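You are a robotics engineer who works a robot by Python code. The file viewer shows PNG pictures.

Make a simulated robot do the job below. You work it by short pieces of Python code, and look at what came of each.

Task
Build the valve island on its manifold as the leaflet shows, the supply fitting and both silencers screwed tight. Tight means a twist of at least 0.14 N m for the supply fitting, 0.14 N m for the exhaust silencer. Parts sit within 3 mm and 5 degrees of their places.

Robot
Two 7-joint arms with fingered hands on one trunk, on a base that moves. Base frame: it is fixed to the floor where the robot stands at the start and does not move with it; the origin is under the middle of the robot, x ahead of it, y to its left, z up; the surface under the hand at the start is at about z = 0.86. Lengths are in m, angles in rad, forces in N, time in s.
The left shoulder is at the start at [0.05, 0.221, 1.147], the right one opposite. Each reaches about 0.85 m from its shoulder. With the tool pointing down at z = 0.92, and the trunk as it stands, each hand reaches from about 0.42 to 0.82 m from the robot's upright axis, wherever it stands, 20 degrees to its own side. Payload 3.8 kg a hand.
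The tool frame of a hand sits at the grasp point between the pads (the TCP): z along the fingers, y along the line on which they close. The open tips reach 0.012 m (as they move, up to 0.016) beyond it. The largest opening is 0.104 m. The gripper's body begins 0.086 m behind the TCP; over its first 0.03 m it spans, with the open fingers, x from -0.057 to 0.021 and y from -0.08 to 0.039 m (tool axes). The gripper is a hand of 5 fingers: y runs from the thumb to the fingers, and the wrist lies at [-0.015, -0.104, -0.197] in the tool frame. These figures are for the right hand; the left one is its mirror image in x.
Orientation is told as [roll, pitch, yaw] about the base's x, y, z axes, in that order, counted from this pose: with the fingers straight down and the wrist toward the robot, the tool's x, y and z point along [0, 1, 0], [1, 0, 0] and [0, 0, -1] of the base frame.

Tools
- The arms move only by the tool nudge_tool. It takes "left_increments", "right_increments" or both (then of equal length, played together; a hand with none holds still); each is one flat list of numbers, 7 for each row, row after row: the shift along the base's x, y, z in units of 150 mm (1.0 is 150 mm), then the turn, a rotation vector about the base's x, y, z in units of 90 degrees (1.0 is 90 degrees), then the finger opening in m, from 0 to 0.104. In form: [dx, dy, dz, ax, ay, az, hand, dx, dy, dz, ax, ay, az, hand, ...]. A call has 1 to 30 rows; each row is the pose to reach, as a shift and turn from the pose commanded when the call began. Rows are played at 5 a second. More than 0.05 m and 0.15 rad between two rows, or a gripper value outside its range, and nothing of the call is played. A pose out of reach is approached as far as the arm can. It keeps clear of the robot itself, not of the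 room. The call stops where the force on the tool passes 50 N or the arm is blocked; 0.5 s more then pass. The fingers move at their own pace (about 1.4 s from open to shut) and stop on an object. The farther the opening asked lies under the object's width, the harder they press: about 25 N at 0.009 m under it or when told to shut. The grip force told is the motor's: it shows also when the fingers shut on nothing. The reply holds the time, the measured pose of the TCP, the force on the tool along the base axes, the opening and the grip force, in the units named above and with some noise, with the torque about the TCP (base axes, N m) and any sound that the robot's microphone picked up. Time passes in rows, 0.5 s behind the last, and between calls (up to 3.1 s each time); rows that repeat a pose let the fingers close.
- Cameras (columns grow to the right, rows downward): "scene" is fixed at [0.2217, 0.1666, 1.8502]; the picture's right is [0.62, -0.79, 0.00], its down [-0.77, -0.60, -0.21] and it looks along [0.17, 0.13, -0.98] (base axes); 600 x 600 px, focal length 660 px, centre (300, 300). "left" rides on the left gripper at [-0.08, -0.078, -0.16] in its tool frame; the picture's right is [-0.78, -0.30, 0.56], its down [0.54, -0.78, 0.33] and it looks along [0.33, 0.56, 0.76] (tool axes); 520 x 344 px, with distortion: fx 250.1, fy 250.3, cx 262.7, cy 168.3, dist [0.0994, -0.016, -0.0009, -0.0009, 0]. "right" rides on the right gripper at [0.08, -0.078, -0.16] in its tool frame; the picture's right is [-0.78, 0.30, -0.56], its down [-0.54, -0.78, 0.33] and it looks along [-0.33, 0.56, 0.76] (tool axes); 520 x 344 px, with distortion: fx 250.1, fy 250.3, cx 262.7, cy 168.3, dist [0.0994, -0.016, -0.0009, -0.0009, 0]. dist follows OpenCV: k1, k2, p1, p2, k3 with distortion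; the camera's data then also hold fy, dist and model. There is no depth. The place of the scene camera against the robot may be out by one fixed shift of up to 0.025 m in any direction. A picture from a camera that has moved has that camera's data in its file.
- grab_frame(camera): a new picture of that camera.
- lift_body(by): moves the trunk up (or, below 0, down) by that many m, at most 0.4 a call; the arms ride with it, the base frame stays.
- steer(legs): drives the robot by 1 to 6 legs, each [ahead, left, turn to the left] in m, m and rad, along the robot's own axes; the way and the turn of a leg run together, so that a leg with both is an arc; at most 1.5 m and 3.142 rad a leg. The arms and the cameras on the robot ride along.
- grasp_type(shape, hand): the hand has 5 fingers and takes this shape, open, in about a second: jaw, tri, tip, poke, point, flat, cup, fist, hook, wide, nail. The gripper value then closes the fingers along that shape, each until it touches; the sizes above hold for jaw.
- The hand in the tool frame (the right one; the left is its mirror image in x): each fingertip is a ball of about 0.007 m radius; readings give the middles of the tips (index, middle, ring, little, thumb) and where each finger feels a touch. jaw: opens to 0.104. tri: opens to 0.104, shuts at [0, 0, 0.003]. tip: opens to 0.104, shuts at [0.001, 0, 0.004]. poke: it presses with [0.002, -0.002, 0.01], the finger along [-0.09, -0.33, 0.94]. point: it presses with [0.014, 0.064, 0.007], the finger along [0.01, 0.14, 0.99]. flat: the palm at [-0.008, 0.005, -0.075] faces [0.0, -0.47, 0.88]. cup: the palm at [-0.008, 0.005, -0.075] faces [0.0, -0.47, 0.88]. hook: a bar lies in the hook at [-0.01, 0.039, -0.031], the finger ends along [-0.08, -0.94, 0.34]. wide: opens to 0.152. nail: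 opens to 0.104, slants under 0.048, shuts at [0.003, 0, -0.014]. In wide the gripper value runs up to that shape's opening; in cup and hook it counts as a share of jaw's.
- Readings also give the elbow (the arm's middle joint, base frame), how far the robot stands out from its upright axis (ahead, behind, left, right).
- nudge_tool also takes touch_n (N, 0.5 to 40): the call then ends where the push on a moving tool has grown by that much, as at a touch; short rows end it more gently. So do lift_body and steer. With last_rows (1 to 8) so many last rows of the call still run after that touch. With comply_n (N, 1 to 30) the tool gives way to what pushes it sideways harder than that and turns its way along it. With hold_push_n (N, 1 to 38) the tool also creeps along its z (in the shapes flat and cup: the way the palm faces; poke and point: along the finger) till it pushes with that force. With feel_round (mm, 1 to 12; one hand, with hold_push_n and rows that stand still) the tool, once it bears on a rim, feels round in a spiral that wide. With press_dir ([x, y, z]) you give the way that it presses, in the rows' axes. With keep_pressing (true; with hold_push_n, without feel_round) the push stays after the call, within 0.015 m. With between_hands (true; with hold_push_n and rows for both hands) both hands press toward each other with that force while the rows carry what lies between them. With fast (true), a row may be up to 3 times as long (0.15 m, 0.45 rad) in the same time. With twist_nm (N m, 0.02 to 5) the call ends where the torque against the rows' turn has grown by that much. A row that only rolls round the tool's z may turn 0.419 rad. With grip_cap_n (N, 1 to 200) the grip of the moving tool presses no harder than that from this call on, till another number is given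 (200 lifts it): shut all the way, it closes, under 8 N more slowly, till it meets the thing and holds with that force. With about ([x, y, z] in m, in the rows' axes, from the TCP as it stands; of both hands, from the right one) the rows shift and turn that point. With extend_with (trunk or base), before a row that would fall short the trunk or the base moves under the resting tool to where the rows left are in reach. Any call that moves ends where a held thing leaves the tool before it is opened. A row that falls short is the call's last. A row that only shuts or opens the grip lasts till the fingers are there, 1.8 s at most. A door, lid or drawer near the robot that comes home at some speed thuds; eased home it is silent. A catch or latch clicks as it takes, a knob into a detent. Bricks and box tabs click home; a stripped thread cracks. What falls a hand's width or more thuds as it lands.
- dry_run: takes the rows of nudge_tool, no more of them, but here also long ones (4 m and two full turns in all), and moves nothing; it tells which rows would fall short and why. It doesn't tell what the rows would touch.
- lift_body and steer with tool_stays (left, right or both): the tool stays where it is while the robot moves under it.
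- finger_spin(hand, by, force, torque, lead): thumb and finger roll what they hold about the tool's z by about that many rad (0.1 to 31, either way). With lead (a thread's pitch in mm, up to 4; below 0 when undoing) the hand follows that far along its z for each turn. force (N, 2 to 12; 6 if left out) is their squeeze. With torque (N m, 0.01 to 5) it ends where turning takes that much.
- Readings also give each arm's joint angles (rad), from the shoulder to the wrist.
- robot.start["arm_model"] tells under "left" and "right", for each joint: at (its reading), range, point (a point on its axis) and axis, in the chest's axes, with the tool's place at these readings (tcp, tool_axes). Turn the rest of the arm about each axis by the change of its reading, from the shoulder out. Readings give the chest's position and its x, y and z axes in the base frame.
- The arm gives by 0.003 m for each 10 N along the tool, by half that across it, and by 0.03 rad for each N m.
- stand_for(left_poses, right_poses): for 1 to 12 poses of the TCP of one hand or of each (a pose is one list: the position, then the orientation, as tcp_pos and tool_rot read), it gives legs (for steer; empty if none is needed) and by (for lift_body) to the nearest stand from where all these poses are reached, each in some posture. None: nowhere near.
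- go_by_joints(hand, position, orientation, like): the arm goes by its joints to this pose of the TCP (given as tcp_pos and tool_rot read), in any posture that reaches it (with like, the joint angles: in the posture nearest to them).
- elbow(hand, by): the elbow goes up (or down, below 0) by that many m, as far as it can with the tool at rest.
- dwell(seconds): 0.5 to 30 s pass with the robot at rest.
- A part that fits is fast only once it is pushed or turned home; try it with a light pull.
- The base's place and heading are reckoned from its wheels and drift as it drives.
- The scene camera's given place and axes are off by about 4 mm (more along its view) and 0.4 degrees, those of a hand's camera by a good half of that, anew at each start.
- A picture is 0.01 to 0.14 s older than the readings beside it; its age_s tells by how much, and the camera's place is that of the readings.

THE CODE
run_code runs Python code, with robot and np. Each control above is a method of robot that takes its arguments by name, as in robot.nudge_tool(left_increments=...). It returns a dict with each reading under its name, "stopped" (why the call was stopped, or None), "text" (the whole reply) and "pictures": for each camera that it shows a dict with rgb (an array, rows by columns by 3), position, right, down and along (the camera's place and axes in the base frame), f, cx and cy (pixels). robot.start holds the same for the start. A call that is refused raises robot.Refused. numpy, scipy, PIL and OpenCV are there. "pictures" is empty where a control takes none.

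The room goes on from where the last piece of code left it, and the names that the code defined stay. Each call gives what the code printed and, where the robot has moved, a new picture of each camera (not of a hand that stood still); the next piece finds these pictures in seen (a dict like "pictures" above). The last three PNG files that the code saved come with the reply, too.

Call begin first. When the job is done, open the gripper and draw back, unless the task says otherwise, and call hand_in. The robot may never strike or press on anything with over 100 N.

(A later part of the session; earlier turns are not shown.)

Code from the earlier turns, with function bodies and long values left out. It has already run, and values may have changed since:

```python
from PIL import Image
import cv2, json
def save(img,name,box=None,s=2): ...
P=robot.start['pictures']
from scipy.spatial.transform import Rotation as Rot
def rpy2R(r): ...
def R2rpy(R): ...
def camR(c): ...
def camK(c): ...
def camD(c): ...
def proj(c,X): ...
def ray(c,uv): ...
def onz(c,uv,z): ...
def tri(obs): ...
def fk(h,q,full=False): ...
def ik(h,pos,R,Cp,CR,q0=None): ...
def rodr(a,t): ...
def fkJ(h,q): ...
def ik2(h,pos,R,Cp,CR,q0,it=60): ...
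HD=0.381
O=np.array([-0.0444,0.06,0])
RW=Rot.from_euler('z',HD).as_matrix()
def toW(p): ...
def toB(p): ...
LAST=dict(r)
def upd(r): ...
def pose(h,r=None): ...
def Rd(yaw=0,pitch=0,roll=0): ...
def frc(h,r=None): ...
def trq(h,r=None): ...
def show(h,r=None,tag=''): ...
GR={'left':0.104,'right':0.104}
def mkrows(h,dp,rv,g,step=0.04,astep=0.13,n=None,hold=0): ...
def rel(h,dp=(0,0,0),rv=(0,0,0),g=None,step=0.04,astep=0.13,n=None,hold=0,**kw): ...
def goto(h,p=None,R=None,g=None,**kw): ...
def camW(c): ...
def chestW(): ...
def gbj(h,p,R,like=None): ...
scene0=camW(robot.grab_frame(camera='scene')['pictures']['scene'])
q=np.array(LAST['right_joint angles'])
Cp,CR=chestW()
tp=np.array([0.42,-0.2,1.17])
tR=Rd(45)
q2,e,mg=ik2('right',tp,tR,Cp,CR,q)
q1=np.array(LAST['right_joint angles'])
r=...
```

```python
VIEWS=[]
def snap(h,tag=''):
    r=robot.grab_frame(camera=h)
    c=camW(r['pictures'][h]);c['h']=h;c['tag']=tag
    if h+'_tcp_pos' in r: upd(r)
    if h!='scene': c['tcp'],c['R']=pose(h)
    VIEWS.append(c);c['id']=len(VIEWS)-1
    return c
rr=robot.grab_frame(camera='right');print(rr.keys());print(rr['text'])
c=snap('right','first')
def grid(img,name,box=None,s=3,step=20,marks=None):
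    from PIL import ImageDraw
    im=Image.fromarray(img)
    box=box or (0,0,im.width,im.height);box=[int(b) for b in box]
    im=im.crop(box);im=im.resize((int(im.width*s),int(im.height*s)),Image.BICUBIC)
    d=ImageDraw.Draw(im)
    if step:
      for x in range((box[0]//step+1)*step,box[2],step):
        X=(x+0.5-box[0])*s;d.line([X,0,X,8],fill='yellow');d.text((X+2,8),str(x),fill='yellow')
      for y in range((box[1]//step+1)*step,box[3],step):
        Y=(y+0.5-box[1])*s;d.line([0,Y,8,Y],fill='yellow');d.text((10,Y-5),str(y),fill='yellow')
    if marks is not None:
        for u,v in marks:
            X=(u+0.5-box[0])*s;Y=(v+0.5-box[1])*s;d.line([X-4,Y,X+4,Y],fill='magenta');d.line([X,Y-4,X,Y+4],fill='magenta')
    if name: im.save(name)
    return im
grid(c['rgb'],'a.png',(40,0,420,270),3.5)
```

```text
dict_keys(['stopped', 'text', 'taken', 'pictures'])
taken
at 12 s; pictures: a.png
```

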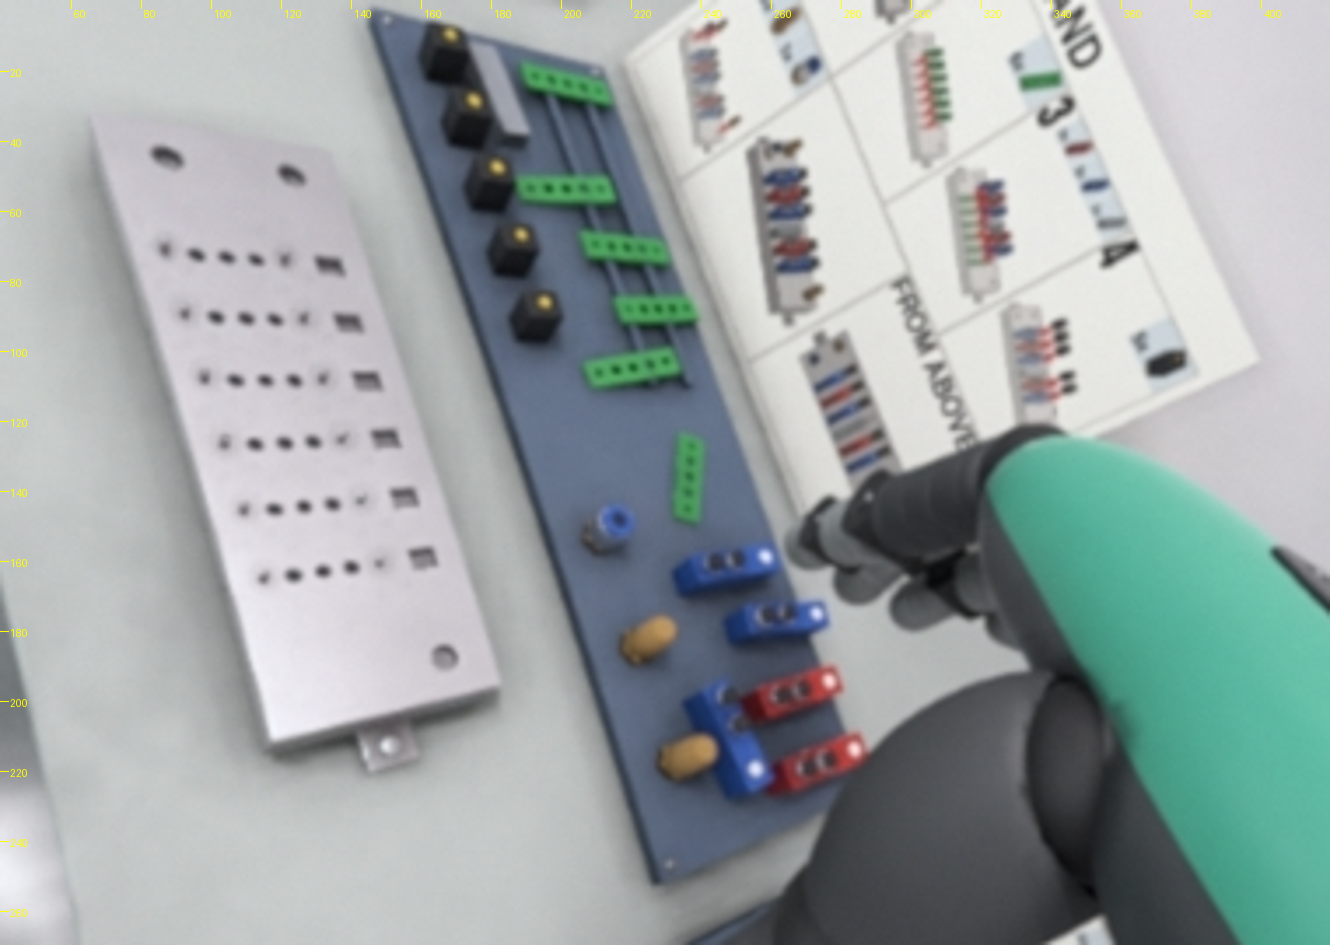

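```python
S=scene0;Lw=camW(P['left']);Rw=camW(P['right'])
print('leaf BL',tri([(c,(218.5,18)),(Lw,(267,227))]))
print('leaf BR',tri([(Rw,(147,74)),(Lw,(388,72))]))
print('leaf BR',tri([(Rw,(147,74)),(Lw,(388,72)),(S,(443,182))]))
print('num4',tri([(c,(359,72)),(Lw,(264,21))]),tri([(c,(359,72)),(Lw,(264,21)),(S,(423,7))]))
print('hole TL',tri([(c,(123,50)),(Lw,(447,271))]),tri([(c,(123,50)),(Lw,(447,271)),(S,(232.5,303))]))
print('hole TR',tri([(c,(167,187.5)),(Rw,(129.5,234.5))]),onz(S,(412.5,355),0.885))
print('tray screw',tri([(c,(231,246.5)),(Rw,(224,190))]))
print('tray screw TL',tri([(c,(210.5,20.5)),(Lw,(283,229))]))
```

```text
leaf BL (array([0.7306, 0.3292, 0.8612]), [array([1.1, 0.2]), array([0.7, 1.2])])
leaf BR (array([ 0.7369, -0.0874,  0.8663]), [array([ 0.9, -1.3]), array([0.7, 1.1])])
leaf BR (array([ 0.7467, -0.0968,  0.8525]), [array([5.7, 1.4]), array([0.8, 0.1]), array([-5.9, -1.8])])
num4 (array([0.8587, 0.0137, 1.0893]), [array([ 1.8, -0.6]), array([1.3, 2. ])]) (array([0.8643, 0.0091, 1.0879]), [array([3.4, 1.8]), array([ 1.6, -0.2]), array([-7. ,  0.9])])
hole TL (array([0.4538, 0.1636, 0.8913]), [array([1.3, 0.5]), array([1.2, 1.5])]) (array([0.4537, 0.159 , 0.8942]), [array([2.3, 1.6]), array([ 3.6, -1. ]), array([-4.3, -0.5])])
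hole TR (array([ 0.4533, -0.1033,  0.887 ]), [array([0.1, 0. ]), array([-0.1,  0.1])]) [[ 0.4553 -0.1233  0.885 ]]
tray screw (array([ 0.5415, -0.2406,  0.8733]), [array([ 0.1, -0. ]), array([-0.1,  0.1])])
tray screw TL (array([0.6901, 0.3009, 0.8734]), [array([1. , 0.2]), array([0.6, 1. ])])
at 12 s; pictures: none, as the robot has not moved
```

```python
r=goto('right',[0.55,-0.08,1.15],Rd(10,-30),g=0.02);show('right',r)
r=goto('right',[0.69,-0.06,1.12],Rd(0,-50));show('right',r)
c1=snap('right','leaf1')
def rectify(c,o,ax,ay,w,h,res,name=None):
    xs=np.arange(int(w/res))*res;ys=np.arange(int(h/res))*res
    X,Y=np.meshgrid(xs,ys)
    pts=np.asarray(o)+X.reshape(-1,1)*np.asarray(ax)+Y.reshape(-1,1)*np.asarray(ay)
    uv=proj(c,pts).astype(np.float32)
    im=cv2.remap(c['rgb'],uv[:,0].reshape(X.shape),uv[:,1].reshape(X.shape),cv2.INTER_CUBIC)
    if name: Image.fromarray(im).save(name)
    return im
up=np.array([0.48,0,0.877])
rectify(c1,np.array([0.735,0.34,0.86])+up*0.36,[0,-1,0],-up,0.45,0.37,0.00035,'a.png');
```

```text
right p [ 0.5517 -0.0797  1.1496] rpy [  0.6 -29.9   9.6] F [-0.3 -0.5 -0.4] T [0.   0.01 0.  ] gap 0.0191 gf 0.1 stop: None []
 right p [ 0.6901 -0.062   1.1214] rpy [ -0.6 -50.2   0.5] F [0.2 0.2 0.5] T [0.04 0.01 0.01] gap 0.0193 gf 0.0 stop: None []
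at 16 s; pictures: scene, right, a.png
```

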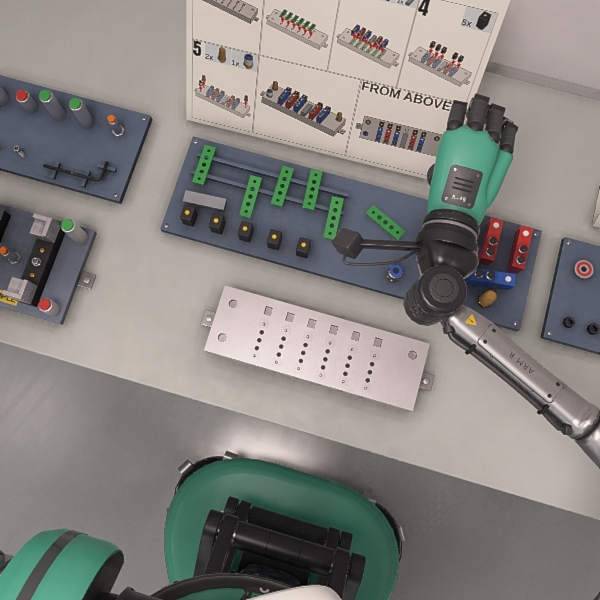

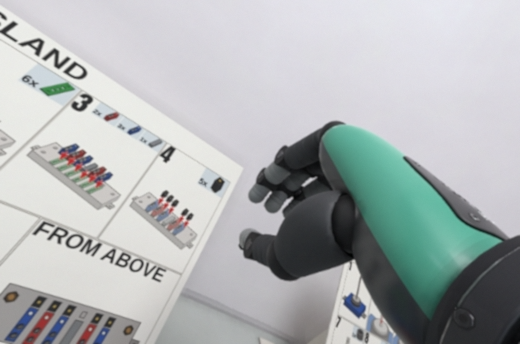

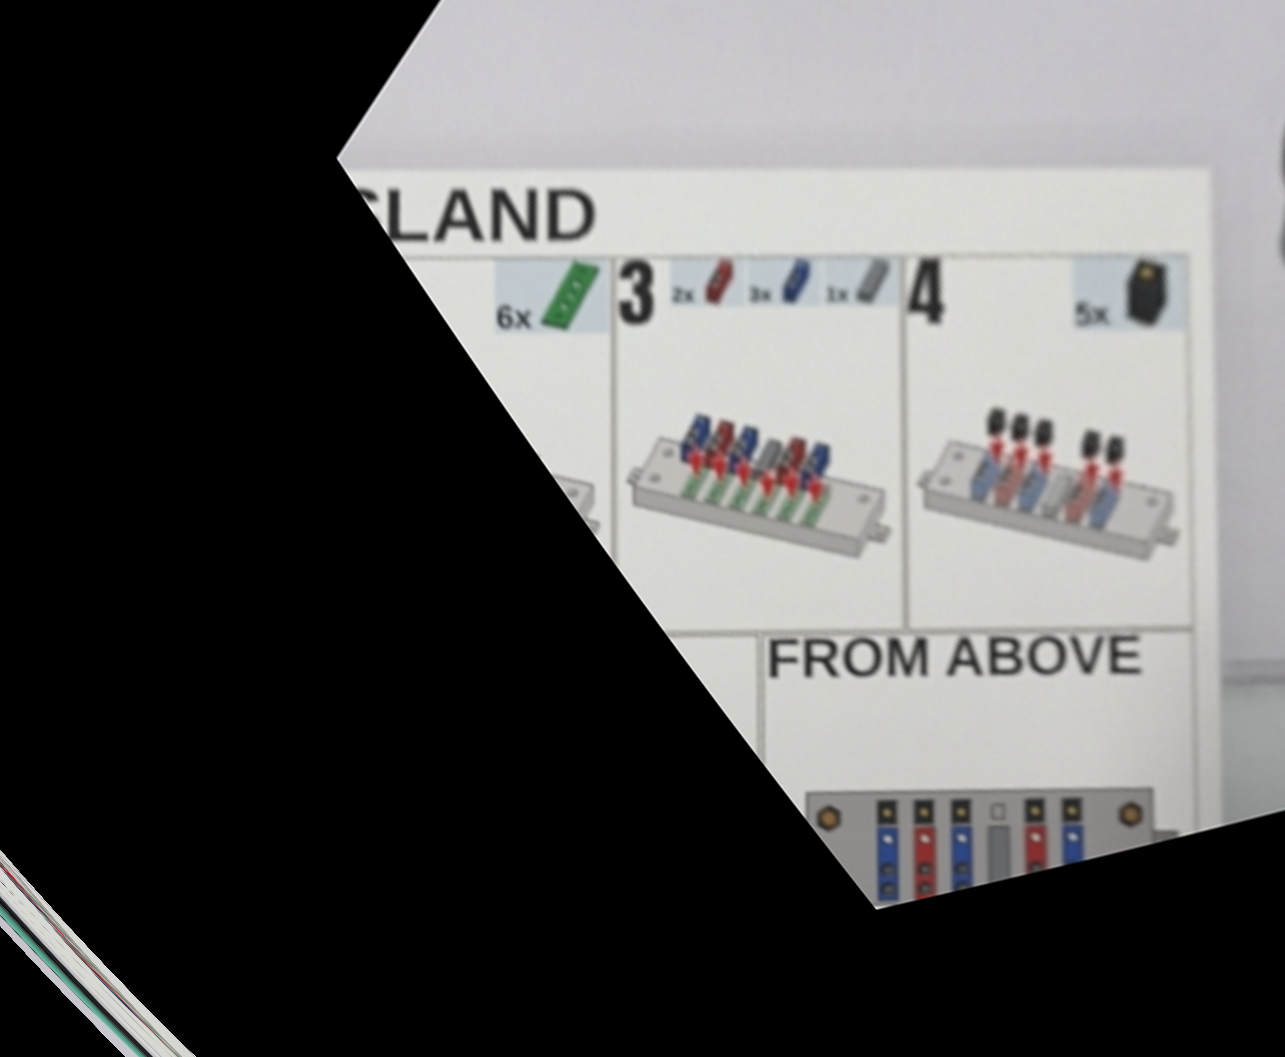

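```python
r=goto('right',[0.71,-0.04,1.04],Rd(0,-35));show('right',r)
c2=snap('right','leaf2')
rectify(c2,np.array([0.735,0.24,0.86])+up*0.15,[0,-1,0],-up,0.33,0.15,0.00022,'a.png');
r=goto('right',[0.67,0.12,1.08],Rd(10,-40));show('right',r)
c3=snap('right','leaf3')
rectify(c3,np.array([0.735,0.34,0.86])+up*0.31,[0,-1,0],-up,0.33,0.32,0.0003,'b.png');
```

```text
right p [ 0.7074 -0.038   1.0386] rpy [ -0.1 -35.   -0. ] F [0.6 0.2 0.4] T [-0.01 -0.04  0.03] gap 0.0193 gf 0.0 stop: None []
 right p [0.6734 0.1207 1.0805] rpy [ -0.1 -40.   10. ] F [-0.6 -0.2 -0.6] T [-0.05 -0.01  0.01] gap 0.0193 gf 0.1 stop: None []
at 18 s; pictures: scene, right, a.png, b.png
```

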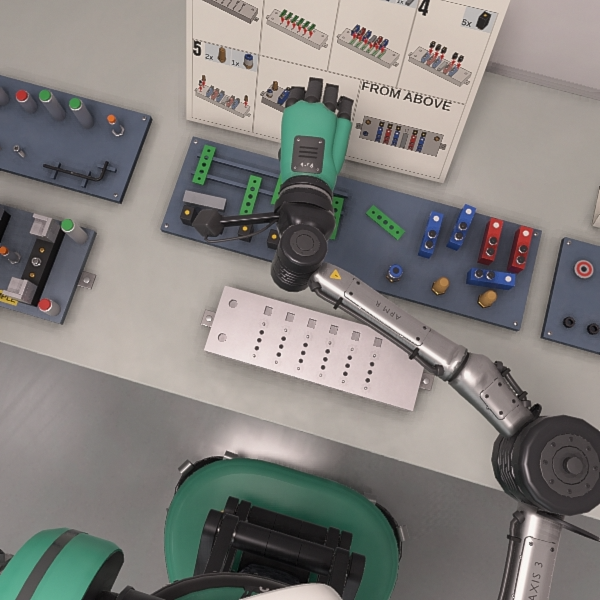

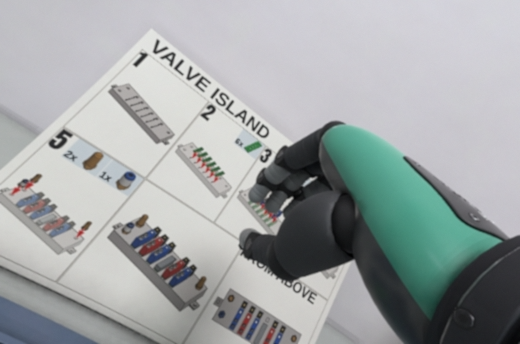

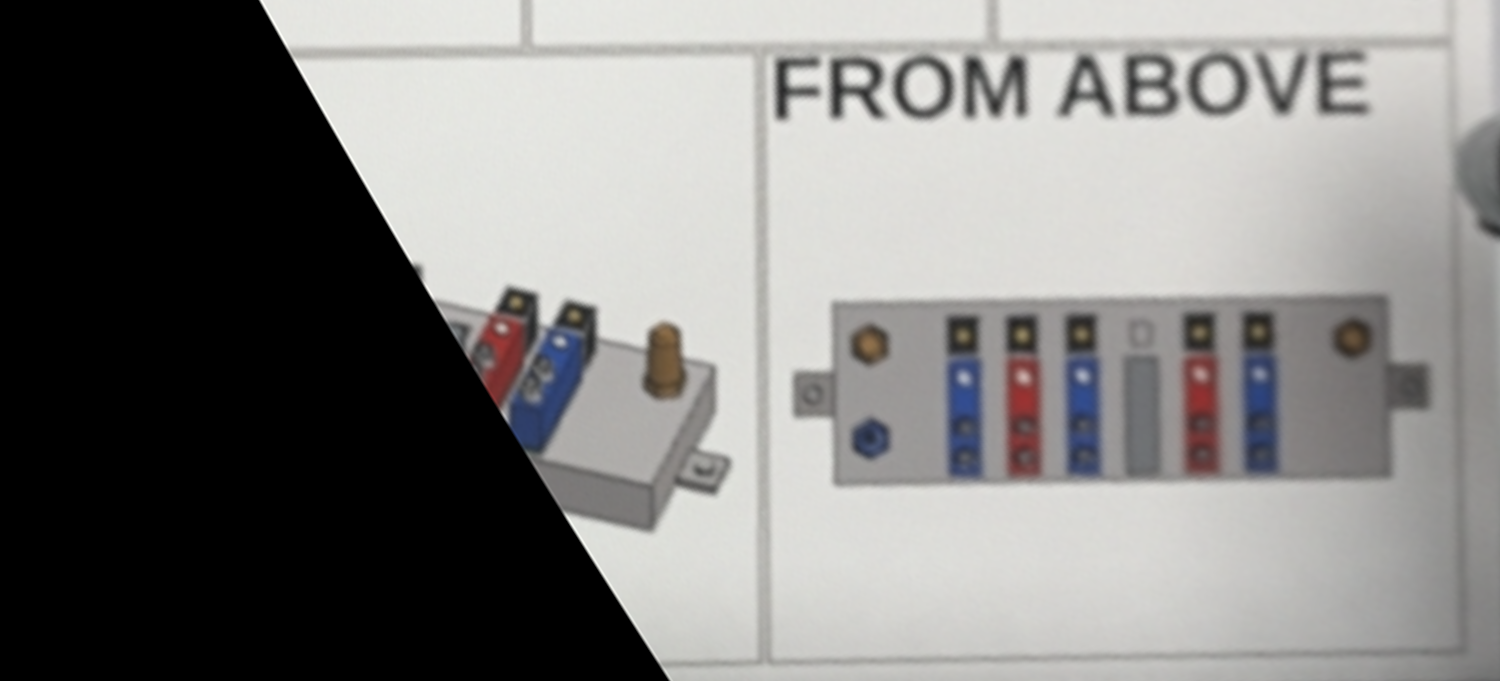

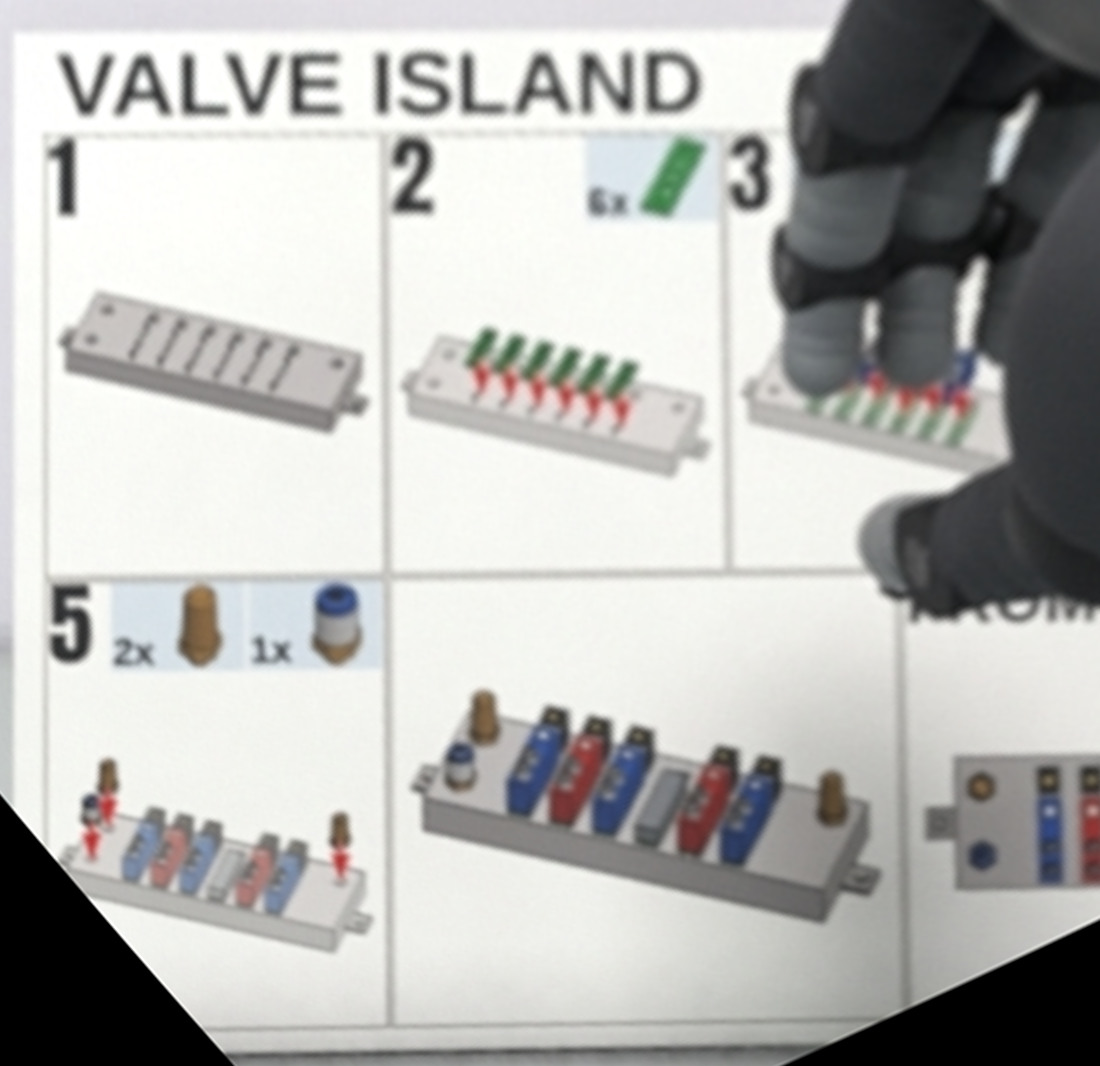

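```python
r=goto('right',[0.5,0.0,1.08],Rd(10,-10))
def settle(h,t=0.5):
    return upd(robot.dwell(seconds=t))
poses=[([0.45,-0.03,0.98],Rd(0)),([0.45,-0.10,0.96],Rd(20)),([0.47,0.02,0.96],Rd(45)),([0.48,0.04,0.97],Rd(90)),([0.48,-0.05,0.96],Rd(90)),([0.50,0.0,0.97],Rd(70,-25,0)),([0.42,-0.02,0.98],Rd(30,10,15)),([0.44,0.04,0.97],Rd(-10,-15,-10))]
MV=[]
for p,R in poses:
    r=goto('right',p,R);r=settle('right');show('right',r)
    c=snap('right','man');MV.append(c)
    print((c['position']-c['tcp'])@c['R'],(camR(c).T@c['R']).round(4).ravel())
def sheet(cs,name,cols=2,s=1.3):
    ims=[cv2.resize(c['rgb'] if isinstance(c,dict) else np.array(c),None,fx=s,fy=s,interpolation=cv2.INTER_CUBIC) for c in cs]
    while len(ims)%cols: ims.append(np.zeros_like(ims[0]))
    Image.fromarray(np.vstack([np.hstack(ims[i:i+cols]) for i in range(0,len(ims),cols)])).save(name)
sheet(MV[:4],'a.png');sheet(MV[4:],'b.png')
```

```text
right p [ 0.4524 -0.03    0.9805] rpy [-0.3  0.1  0.1] F [-0.9 -0.6 -0.2] T [-0.   -0.01 -0.03] gap 0.0193 gf 0.1 stop: None []
[ 0.0796 -0.0788 -0.1589] [-0.7755  0.2945 -0.5584 -0.535  -0.7761  0.3338 -0.3351  0.5577  0.7594]
 right p [ 0.448  -0.1003  0.9586] rpy [ 0.   0.1 20.1] F [ 0.4 -1.1  0.2] T [-0.01 -0.03 -0.01] gap 0.0193 gf 0.1 stop: None []
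[ 0.08   -0.078  -0.1596] [-0.7764  0.2942 -0.5573 -0.5329 -0.7786  0.3314 -0.3364  0.5543  0.7613]
 right p [0.4707 0.0155 0.9606] rpy [ 0.1  0.2 44.7] F [-0.8 -0.4  0.6] T [-0.01  0.02 -0.04] gap 0.0193 gf 0.0 stop: None []
[ 0.0814 -0.0765 -0.1582] [-0.776   0.2958 -0.557  -0.5344 -0.7775  0.3316 -0.335   0.555   0.7614]
 right p [0.4808 0.0432 0.9688] rpy [ 0.1  0.  90.2] F [ 0.6 -0.  -0.5] T [ 0.    0.01 -0.01] gap 0.0193 gf 0.0 stop: None []
[ 0.0802 -0.0774 -0.1581] [-0.7753  0.2959 -0.5579 -0.5351 -0.7771  0.3314 -0.3355  0.5555  0.7608]
 right p [ 0.4809 -0.0494  0.9594] rpy [-0.2 -0.2 90. ] F [ 0.3 -0.2  1.1] T [-0.    0.04 -0.04] gap 0.0193 gf 0.1 stop: None []
[ 0.0808 -0.0789 -0.1588] [-0.7762  0.2977 -0.5557 -0.5357 -0.7761  0.3326 -0.3323  0.5559  0.7619]
 right p [ 0.5005 -0.0016  0.9724] rpy [  0.4 -25.1  69.9] F [-0.7  0.2 -0.1] T [-0.01 -0.01  0.01] gap 0.0193 gf 0.0 stop: None []
[ 0.0806 -0.0779 -0.1598] [-0.7755  0.2954 -0.5579 -0.5344 -0.7778  0.3309 -0.3362  0.5548  0.7611]
 right p [ 0.4202 -0.0172  0.9795] rpy [14.6 10.  30.2] F [ 1.2  0.1 -0.6] T [ 0.03 -0.    0.01] gap 0.0193 gf 0.1 stop: None []
[ 0.0794 -0.078  -0.1593] [-0.7776  0.2937 -0.5559 -0.5324 -0.778   0.3337 -0.3344  0.5554  0.7613]
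 right p [0.4396 0.0385 0.9709] rpy [-10.  -14.9 -10.2] F [-0.3  0.3 -0.1] T [-0.   -0.01  0.02] gap 0.0193 gf 0.1 stop: None []
[ 0.081  -0.0793 -0.1562] [-0.7756  0.2966 -0.5572 -0.5361 -0.7756  0.3333 -0.3333  0.5572  0.7606]
at 36 s; pictures: scene, right, a.png, b.png
```

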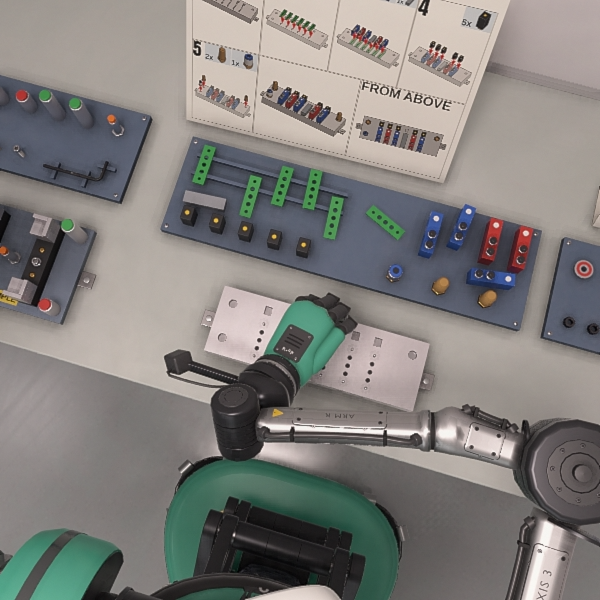

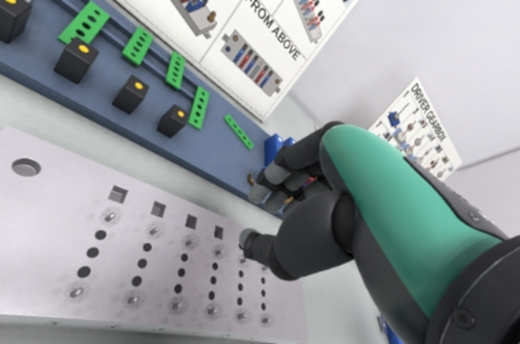

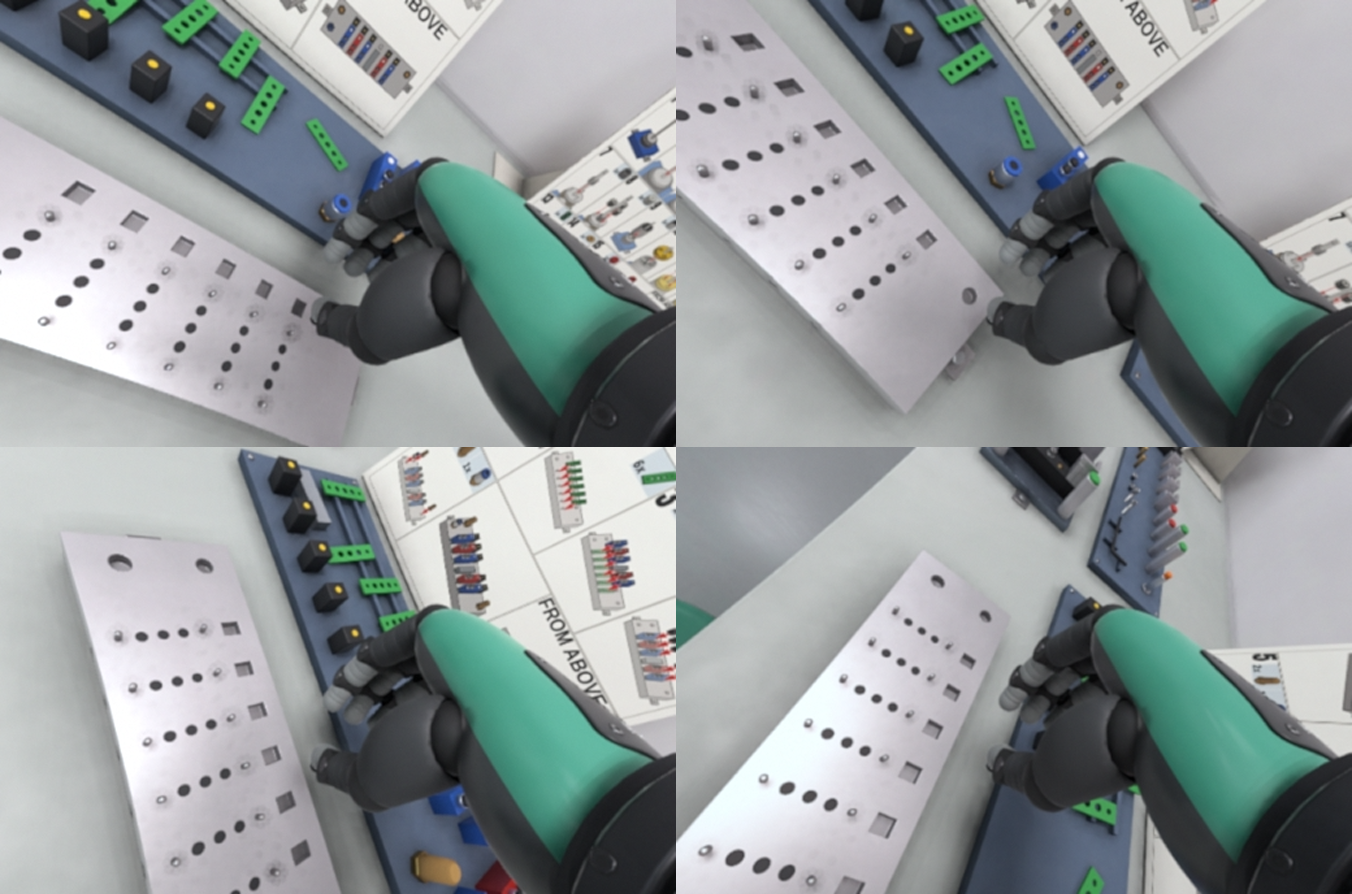

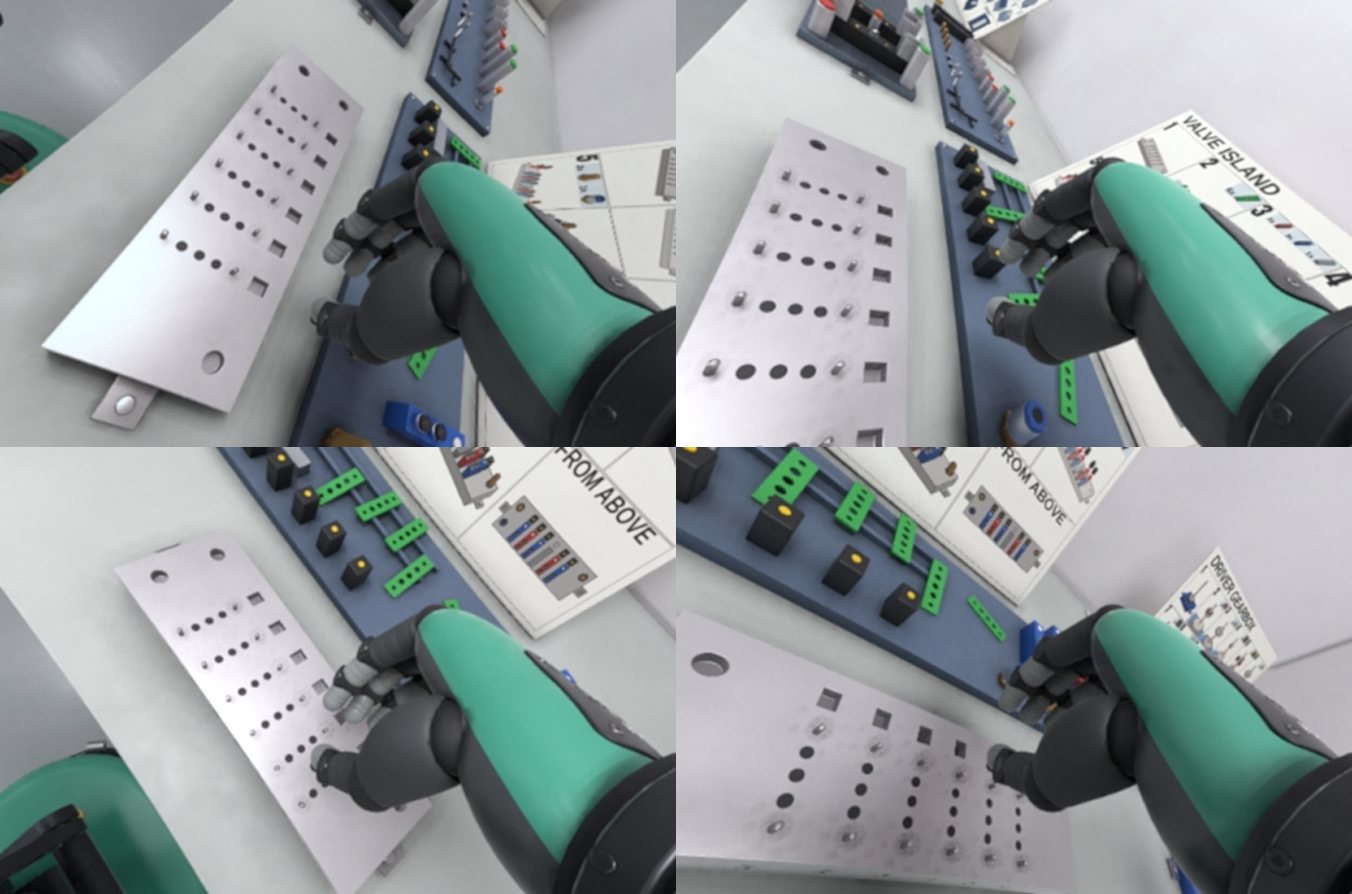

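```python
for i in range(5):
    r=settle('right');c=camW(robot.grab_frame(camera='right')['pictures']['right'])
    print(pose('right')[0],c['position'],c['along'],LAST['right_joint angles'])
from scipy import ndimage as ndi
def darkblobs(c,amin=8,amax=400,thr=0.62):
    g=c['rgb'].astype(np.float32).mean(2)
    bg=cv2.morphologyEx(g,cv2.MORPH_CLOSE,cv2.getStructuringElement(cv2.MORPH_ELLIPSE,(25,25)))
    rat=g/np.maximum(bg,1)
    lab,n=ndi.label((rat<thr)&(bg>110))
    out=[]
    for i,sl in enumerate(ndi.find_objects(lab)):
        m=lab==i+1;a=m.sum()
        if a<amin or a>amax: continue
        if sl[0].start<2 or sl[1].start<2 or sl[0].stop>g.shape[0]-2 or sl[1].stop>g.shape[1]-2: continue
        md=ndi.binary_dilation(m,iterations=2)
        w=np.clip(0.9-rat,0,0.45)*md
        yy,xx=np.nonzero(md);ww=w[yy,xx]
        out.append([(xx*ww).sum()/ww.sum(),(yy*ww).sum()/ww.sum(),a])
    return np.array(out)
for c in MV[:3]:
    b=darkblobs(c);X=onz(c,b[:,:2],0.888)
    k=(X[:,0]<0.44)&(X[:,0]>0.37)&(abs(X[:,1]-0.03)<0.11)
    print(np.c_[X[k,:2],b[k,2]][np.lexsort((X[k,0],np.round(X[k,1]/0.011)))])
```

```text
[0.4396 0.0383 0.9708] [0.3478 0.1634 1.0856] [ 0.6233 -0.5792 -0.5252] [1.827, 0.154, -1.695, 1.972, 0.846, -1.93, 1.852]
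[0.4397 0.0383 0.9709] [0.3478 0.1633 1.0856] [ 0.6233 -0.5793 -0.5252] [1.827, 0.154, -1.695, 1.972, 0.846, -1.93, 1.852]
[0.4397 0.0383 0.9709] [0.3478 0.1633 1.0857] [ 0.6233 -0.5792 -0.5252] [1.827, 0.154, -1.695, 1.972, 0.846, -1.93, 1.852]
[0.4396 0.0383 0.9709] [0.3478 0.1633 1.0856] [ 0.6233 -0.5792 -0.5253] [1.827, 0.154, -1.695, 1.972, 0.846, -1.93, 1.852]
[0.4396 0.0383 0.9709] [0.3478 0.1633 1.0856] [ 0.6233 -0.5792 -0.5252] [1.827, 0.154, -1.695, 1.972, 0.846, -1.93, 1.852]
[[ 0.3999 -0.0538 40.    ]
 [ 0.4121 -0.0539 35.    ]
 [ 0.4243 -0.0539 33.    ]
 [ 0.3999 -0.0202 47.    ]
 [ 0.4121 -0.0202 40.    ]
 [ 0.4244 -0.0202 38.    ]
 [ 0.3999  0.0134 56.    ]
 [ 0.4121  0.0134 48.    ]
 [ 0.4243  0.0134 44.    ]
 [ 0.3999  0.0469 67.    ]
 [ 0.4121  0.047  60.    ]
 [ 0.4243  0.047  55.    ]
 [ 0.3882  0.08   14.    ]
 [ 0.4     0.0805 85.    ]
 [ 0.4122  0.0805 74.    ]
 [ 0.4244  0.0805 69.    ]
 [ 0.4369  0.0802 12.    ]
 [ 0.4122  0.1141 98.    ]
 [ 0.4244  0.1141 85.    ]
 [ 0.4372  0.114  23.    ]]
[[ 0.4003 -0.0513 57.    ]
 [ 0.4125 -0.0513 49.    ]
 [ 0.4248 -0.0514 43.    ]
 [ 0.3888 -0.018  15.    ]
 [ 0.4005 -0.0177 62.    ]
 [ 0.4127 -0.0177 52.    ]
 [ 0.4249 -0.0177 46.    ]
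 [ 0.4375 -0.0179  9.    ]
 [ 0.3889  0.016  27.    ]
 [ 0.4005  0.0159 71.    ]
 [ 0.4127  0.0159 61.    ]
 [ 0.4249  0.0158 51.    ]
 [ 0.4376  0.0159 14.    ]
 [ 0.4006  0.0494 79.    ]
 [ 0.4129  0.0494 67.    ]
 [ 0.425   0.0493 61.    ]
 [ 0.389   0.0499 41.    ]
 [ 0.438   0.0497 27.    ]
 [ 0.4129  0.0829 73.    ]
 [ 0.4252  0.0829 68.    ]
 [ 0.4382  0.0839 32.    ]
 [ 0.4382  0.1176 43.    ]]
[[ 0.4254 -0.0535 63.    ]
 [ 0.4378 -0.0536 17.    ]
 [ 0.3886 -0.0191  9.    ]
 [ 0.401  -0.0198 74.    ]
 [ 0.4133 -0.0198 63.    ]
 [ 0.4255 -0.0199 53.    ]
 [ 0.4011  0.0138 65.    ]
 [ 0.4133  0.0138 54.    ]
 [ 0.4255  0.0138 49.    ]
 [ 0.389   0.047   9.    ]
 [ 0.4012  0.0474 60.    ]
 [ 0.4134  0.0474 52.    ]
 [ 0.4256  0.0474 43.    ]
 [ 0.3897  0.0812 20.    ]
 [ 0.4013  0.081  56.    ]
 [ 0.4134  0.081  49.    ]
 [ 0.4256  0.081  42.    ]
 [ 0.4383  0.081   8.    ]
 [ 0.3896  0.1151 24.    ]
 [ 0.4013  0.1146 52.    ]
 [ 0.4135  0.1146 44.    ]
 [ 0.4257  0.1145 40.    ]
 [ 0.4385  0.115  11.    ]]
at 39 s; pictures: scene
```

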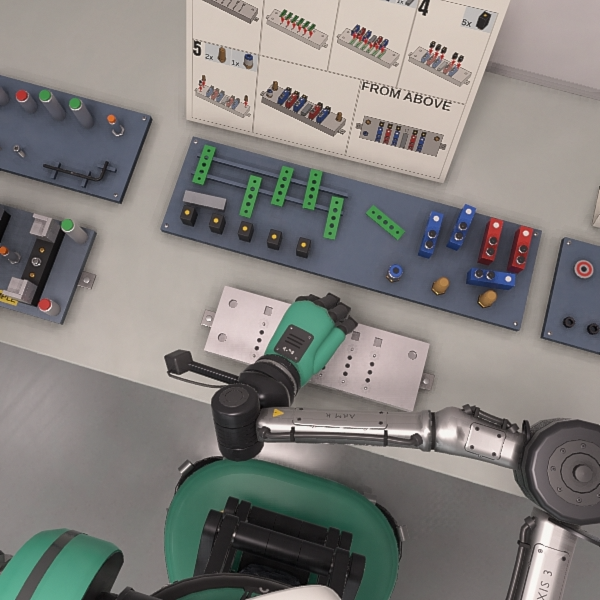

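```python
r=goto('right',[0.45,-0.15,1.05],Rd(30));r=goto('right',[0.42,-0.3,1.08],Rd(30))
r=goto('left',[0.45,0.2,1.05],Rd(0),g=0.02)
poses=[([0.45,0.09,0.98],Rd(0)),([0.45,0.16,0.96],Rd(-20)),([0.47,0.04,0.96],Rd(-45)),([0.48,0.02,0.97],Rd(-90)),([0.48,0.11,0.96],Rd(-90)),([0.50,0.06,0.97],Rd(-70,-25,0)),([0.42,0.08,0.98],Rd(-30,10,-15)),([0.44,0.06,0.97],Rd(0,-15,10)),([0.42,0.06,0.94],Rd(-90)),([0.42,0.10,0.94],Rd(-10))]
MVL=[]
for p,R in poses:
    r=goto('left',p,R);r=settle('left');show('left',r)
    c=snap('left','man');MVL.append(c)
sheet(MVL[:4],'a.png');sheet(MVL[4:],'b.png')
```

```text
left p [0.4479 0.0899 0.9821] rpy [ 0.1 -0.1  0.1] F [1.  0.1 0.5] T [0.   0.01 0.  ] gap 0.0199 gf 0.2 stop: None []
 left p [0.4524 0.1599 0.9593] rpy [  0.3   0.2 -20. ] F [-1.  -0.1 -0.5] T [ 0.02 -0.02 -0.02] gap 0.0199 gf 0.0 stop: None []
 left p [0.4706 0.0436 0.9613] rpy [ -0.2  -0.2 -45.1] F [0.1 0.1 0. ] T [-0.02  0.02  0.01] gap 0.0199 gf 0.1 stop: None []
 left p [0.4776 0.0173 0.9677] rpy [ -0.1   0.  -90.1] F [-0.2 -0.8  0.1] T [ 0.01 -0.    0.03] gap 0.0199 gf 0.1 stop: None []
 left p [0.4825 0.1105 0.9608] rpy [ -0.1   0.  -90.1] F [0.1 0.4 0.1] T [0.   0.   0.02] gap 0.0199 gf 0.1 stop: None []
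 left p [0.499  0.0591 0.9717] rpy [  0.1 -24.9 -69.8] F [ 0.1  0.9 -0.4] T [-0.02  0.02  0.  ] gap 0.0199 gf 0.0 stop: None []
 left p [0.4213 0.0816 0.9791] rpy [-14.9  10.  -30. ] F [ 0.1 -0.1  0.3] T [-0.02  0.03  0.01] gap 0.0199 gf 0.0 stop: None []
 left p [0.4389 0.0588 0.9694] rpy [  9.9 -14.9  -0.1] F [-0.1  0.6  0. ] T [ 0.02  0.   -0.01] gap 0.0199 gf 0.0 stop: None []
 left p [0.4209 0.0604 0.9401] rpy [  0.2   0.1 -90.1] F [-0.5 -0.5  0. ] T [-0.02 -0.03  0.01] gap 0.0199 gf 0.0 stop: None []
 left p [0.4184 0.0981 0.9384] rpy [ -0.2  -0.2 -10. ] F [0.1 0.6 0.6] T [ 0.02 -0.02  0.  ] gap 0.0199 gf 0.1 stop: None []
at 70 s; pictures: scene, right, left, a.png, b.png
```

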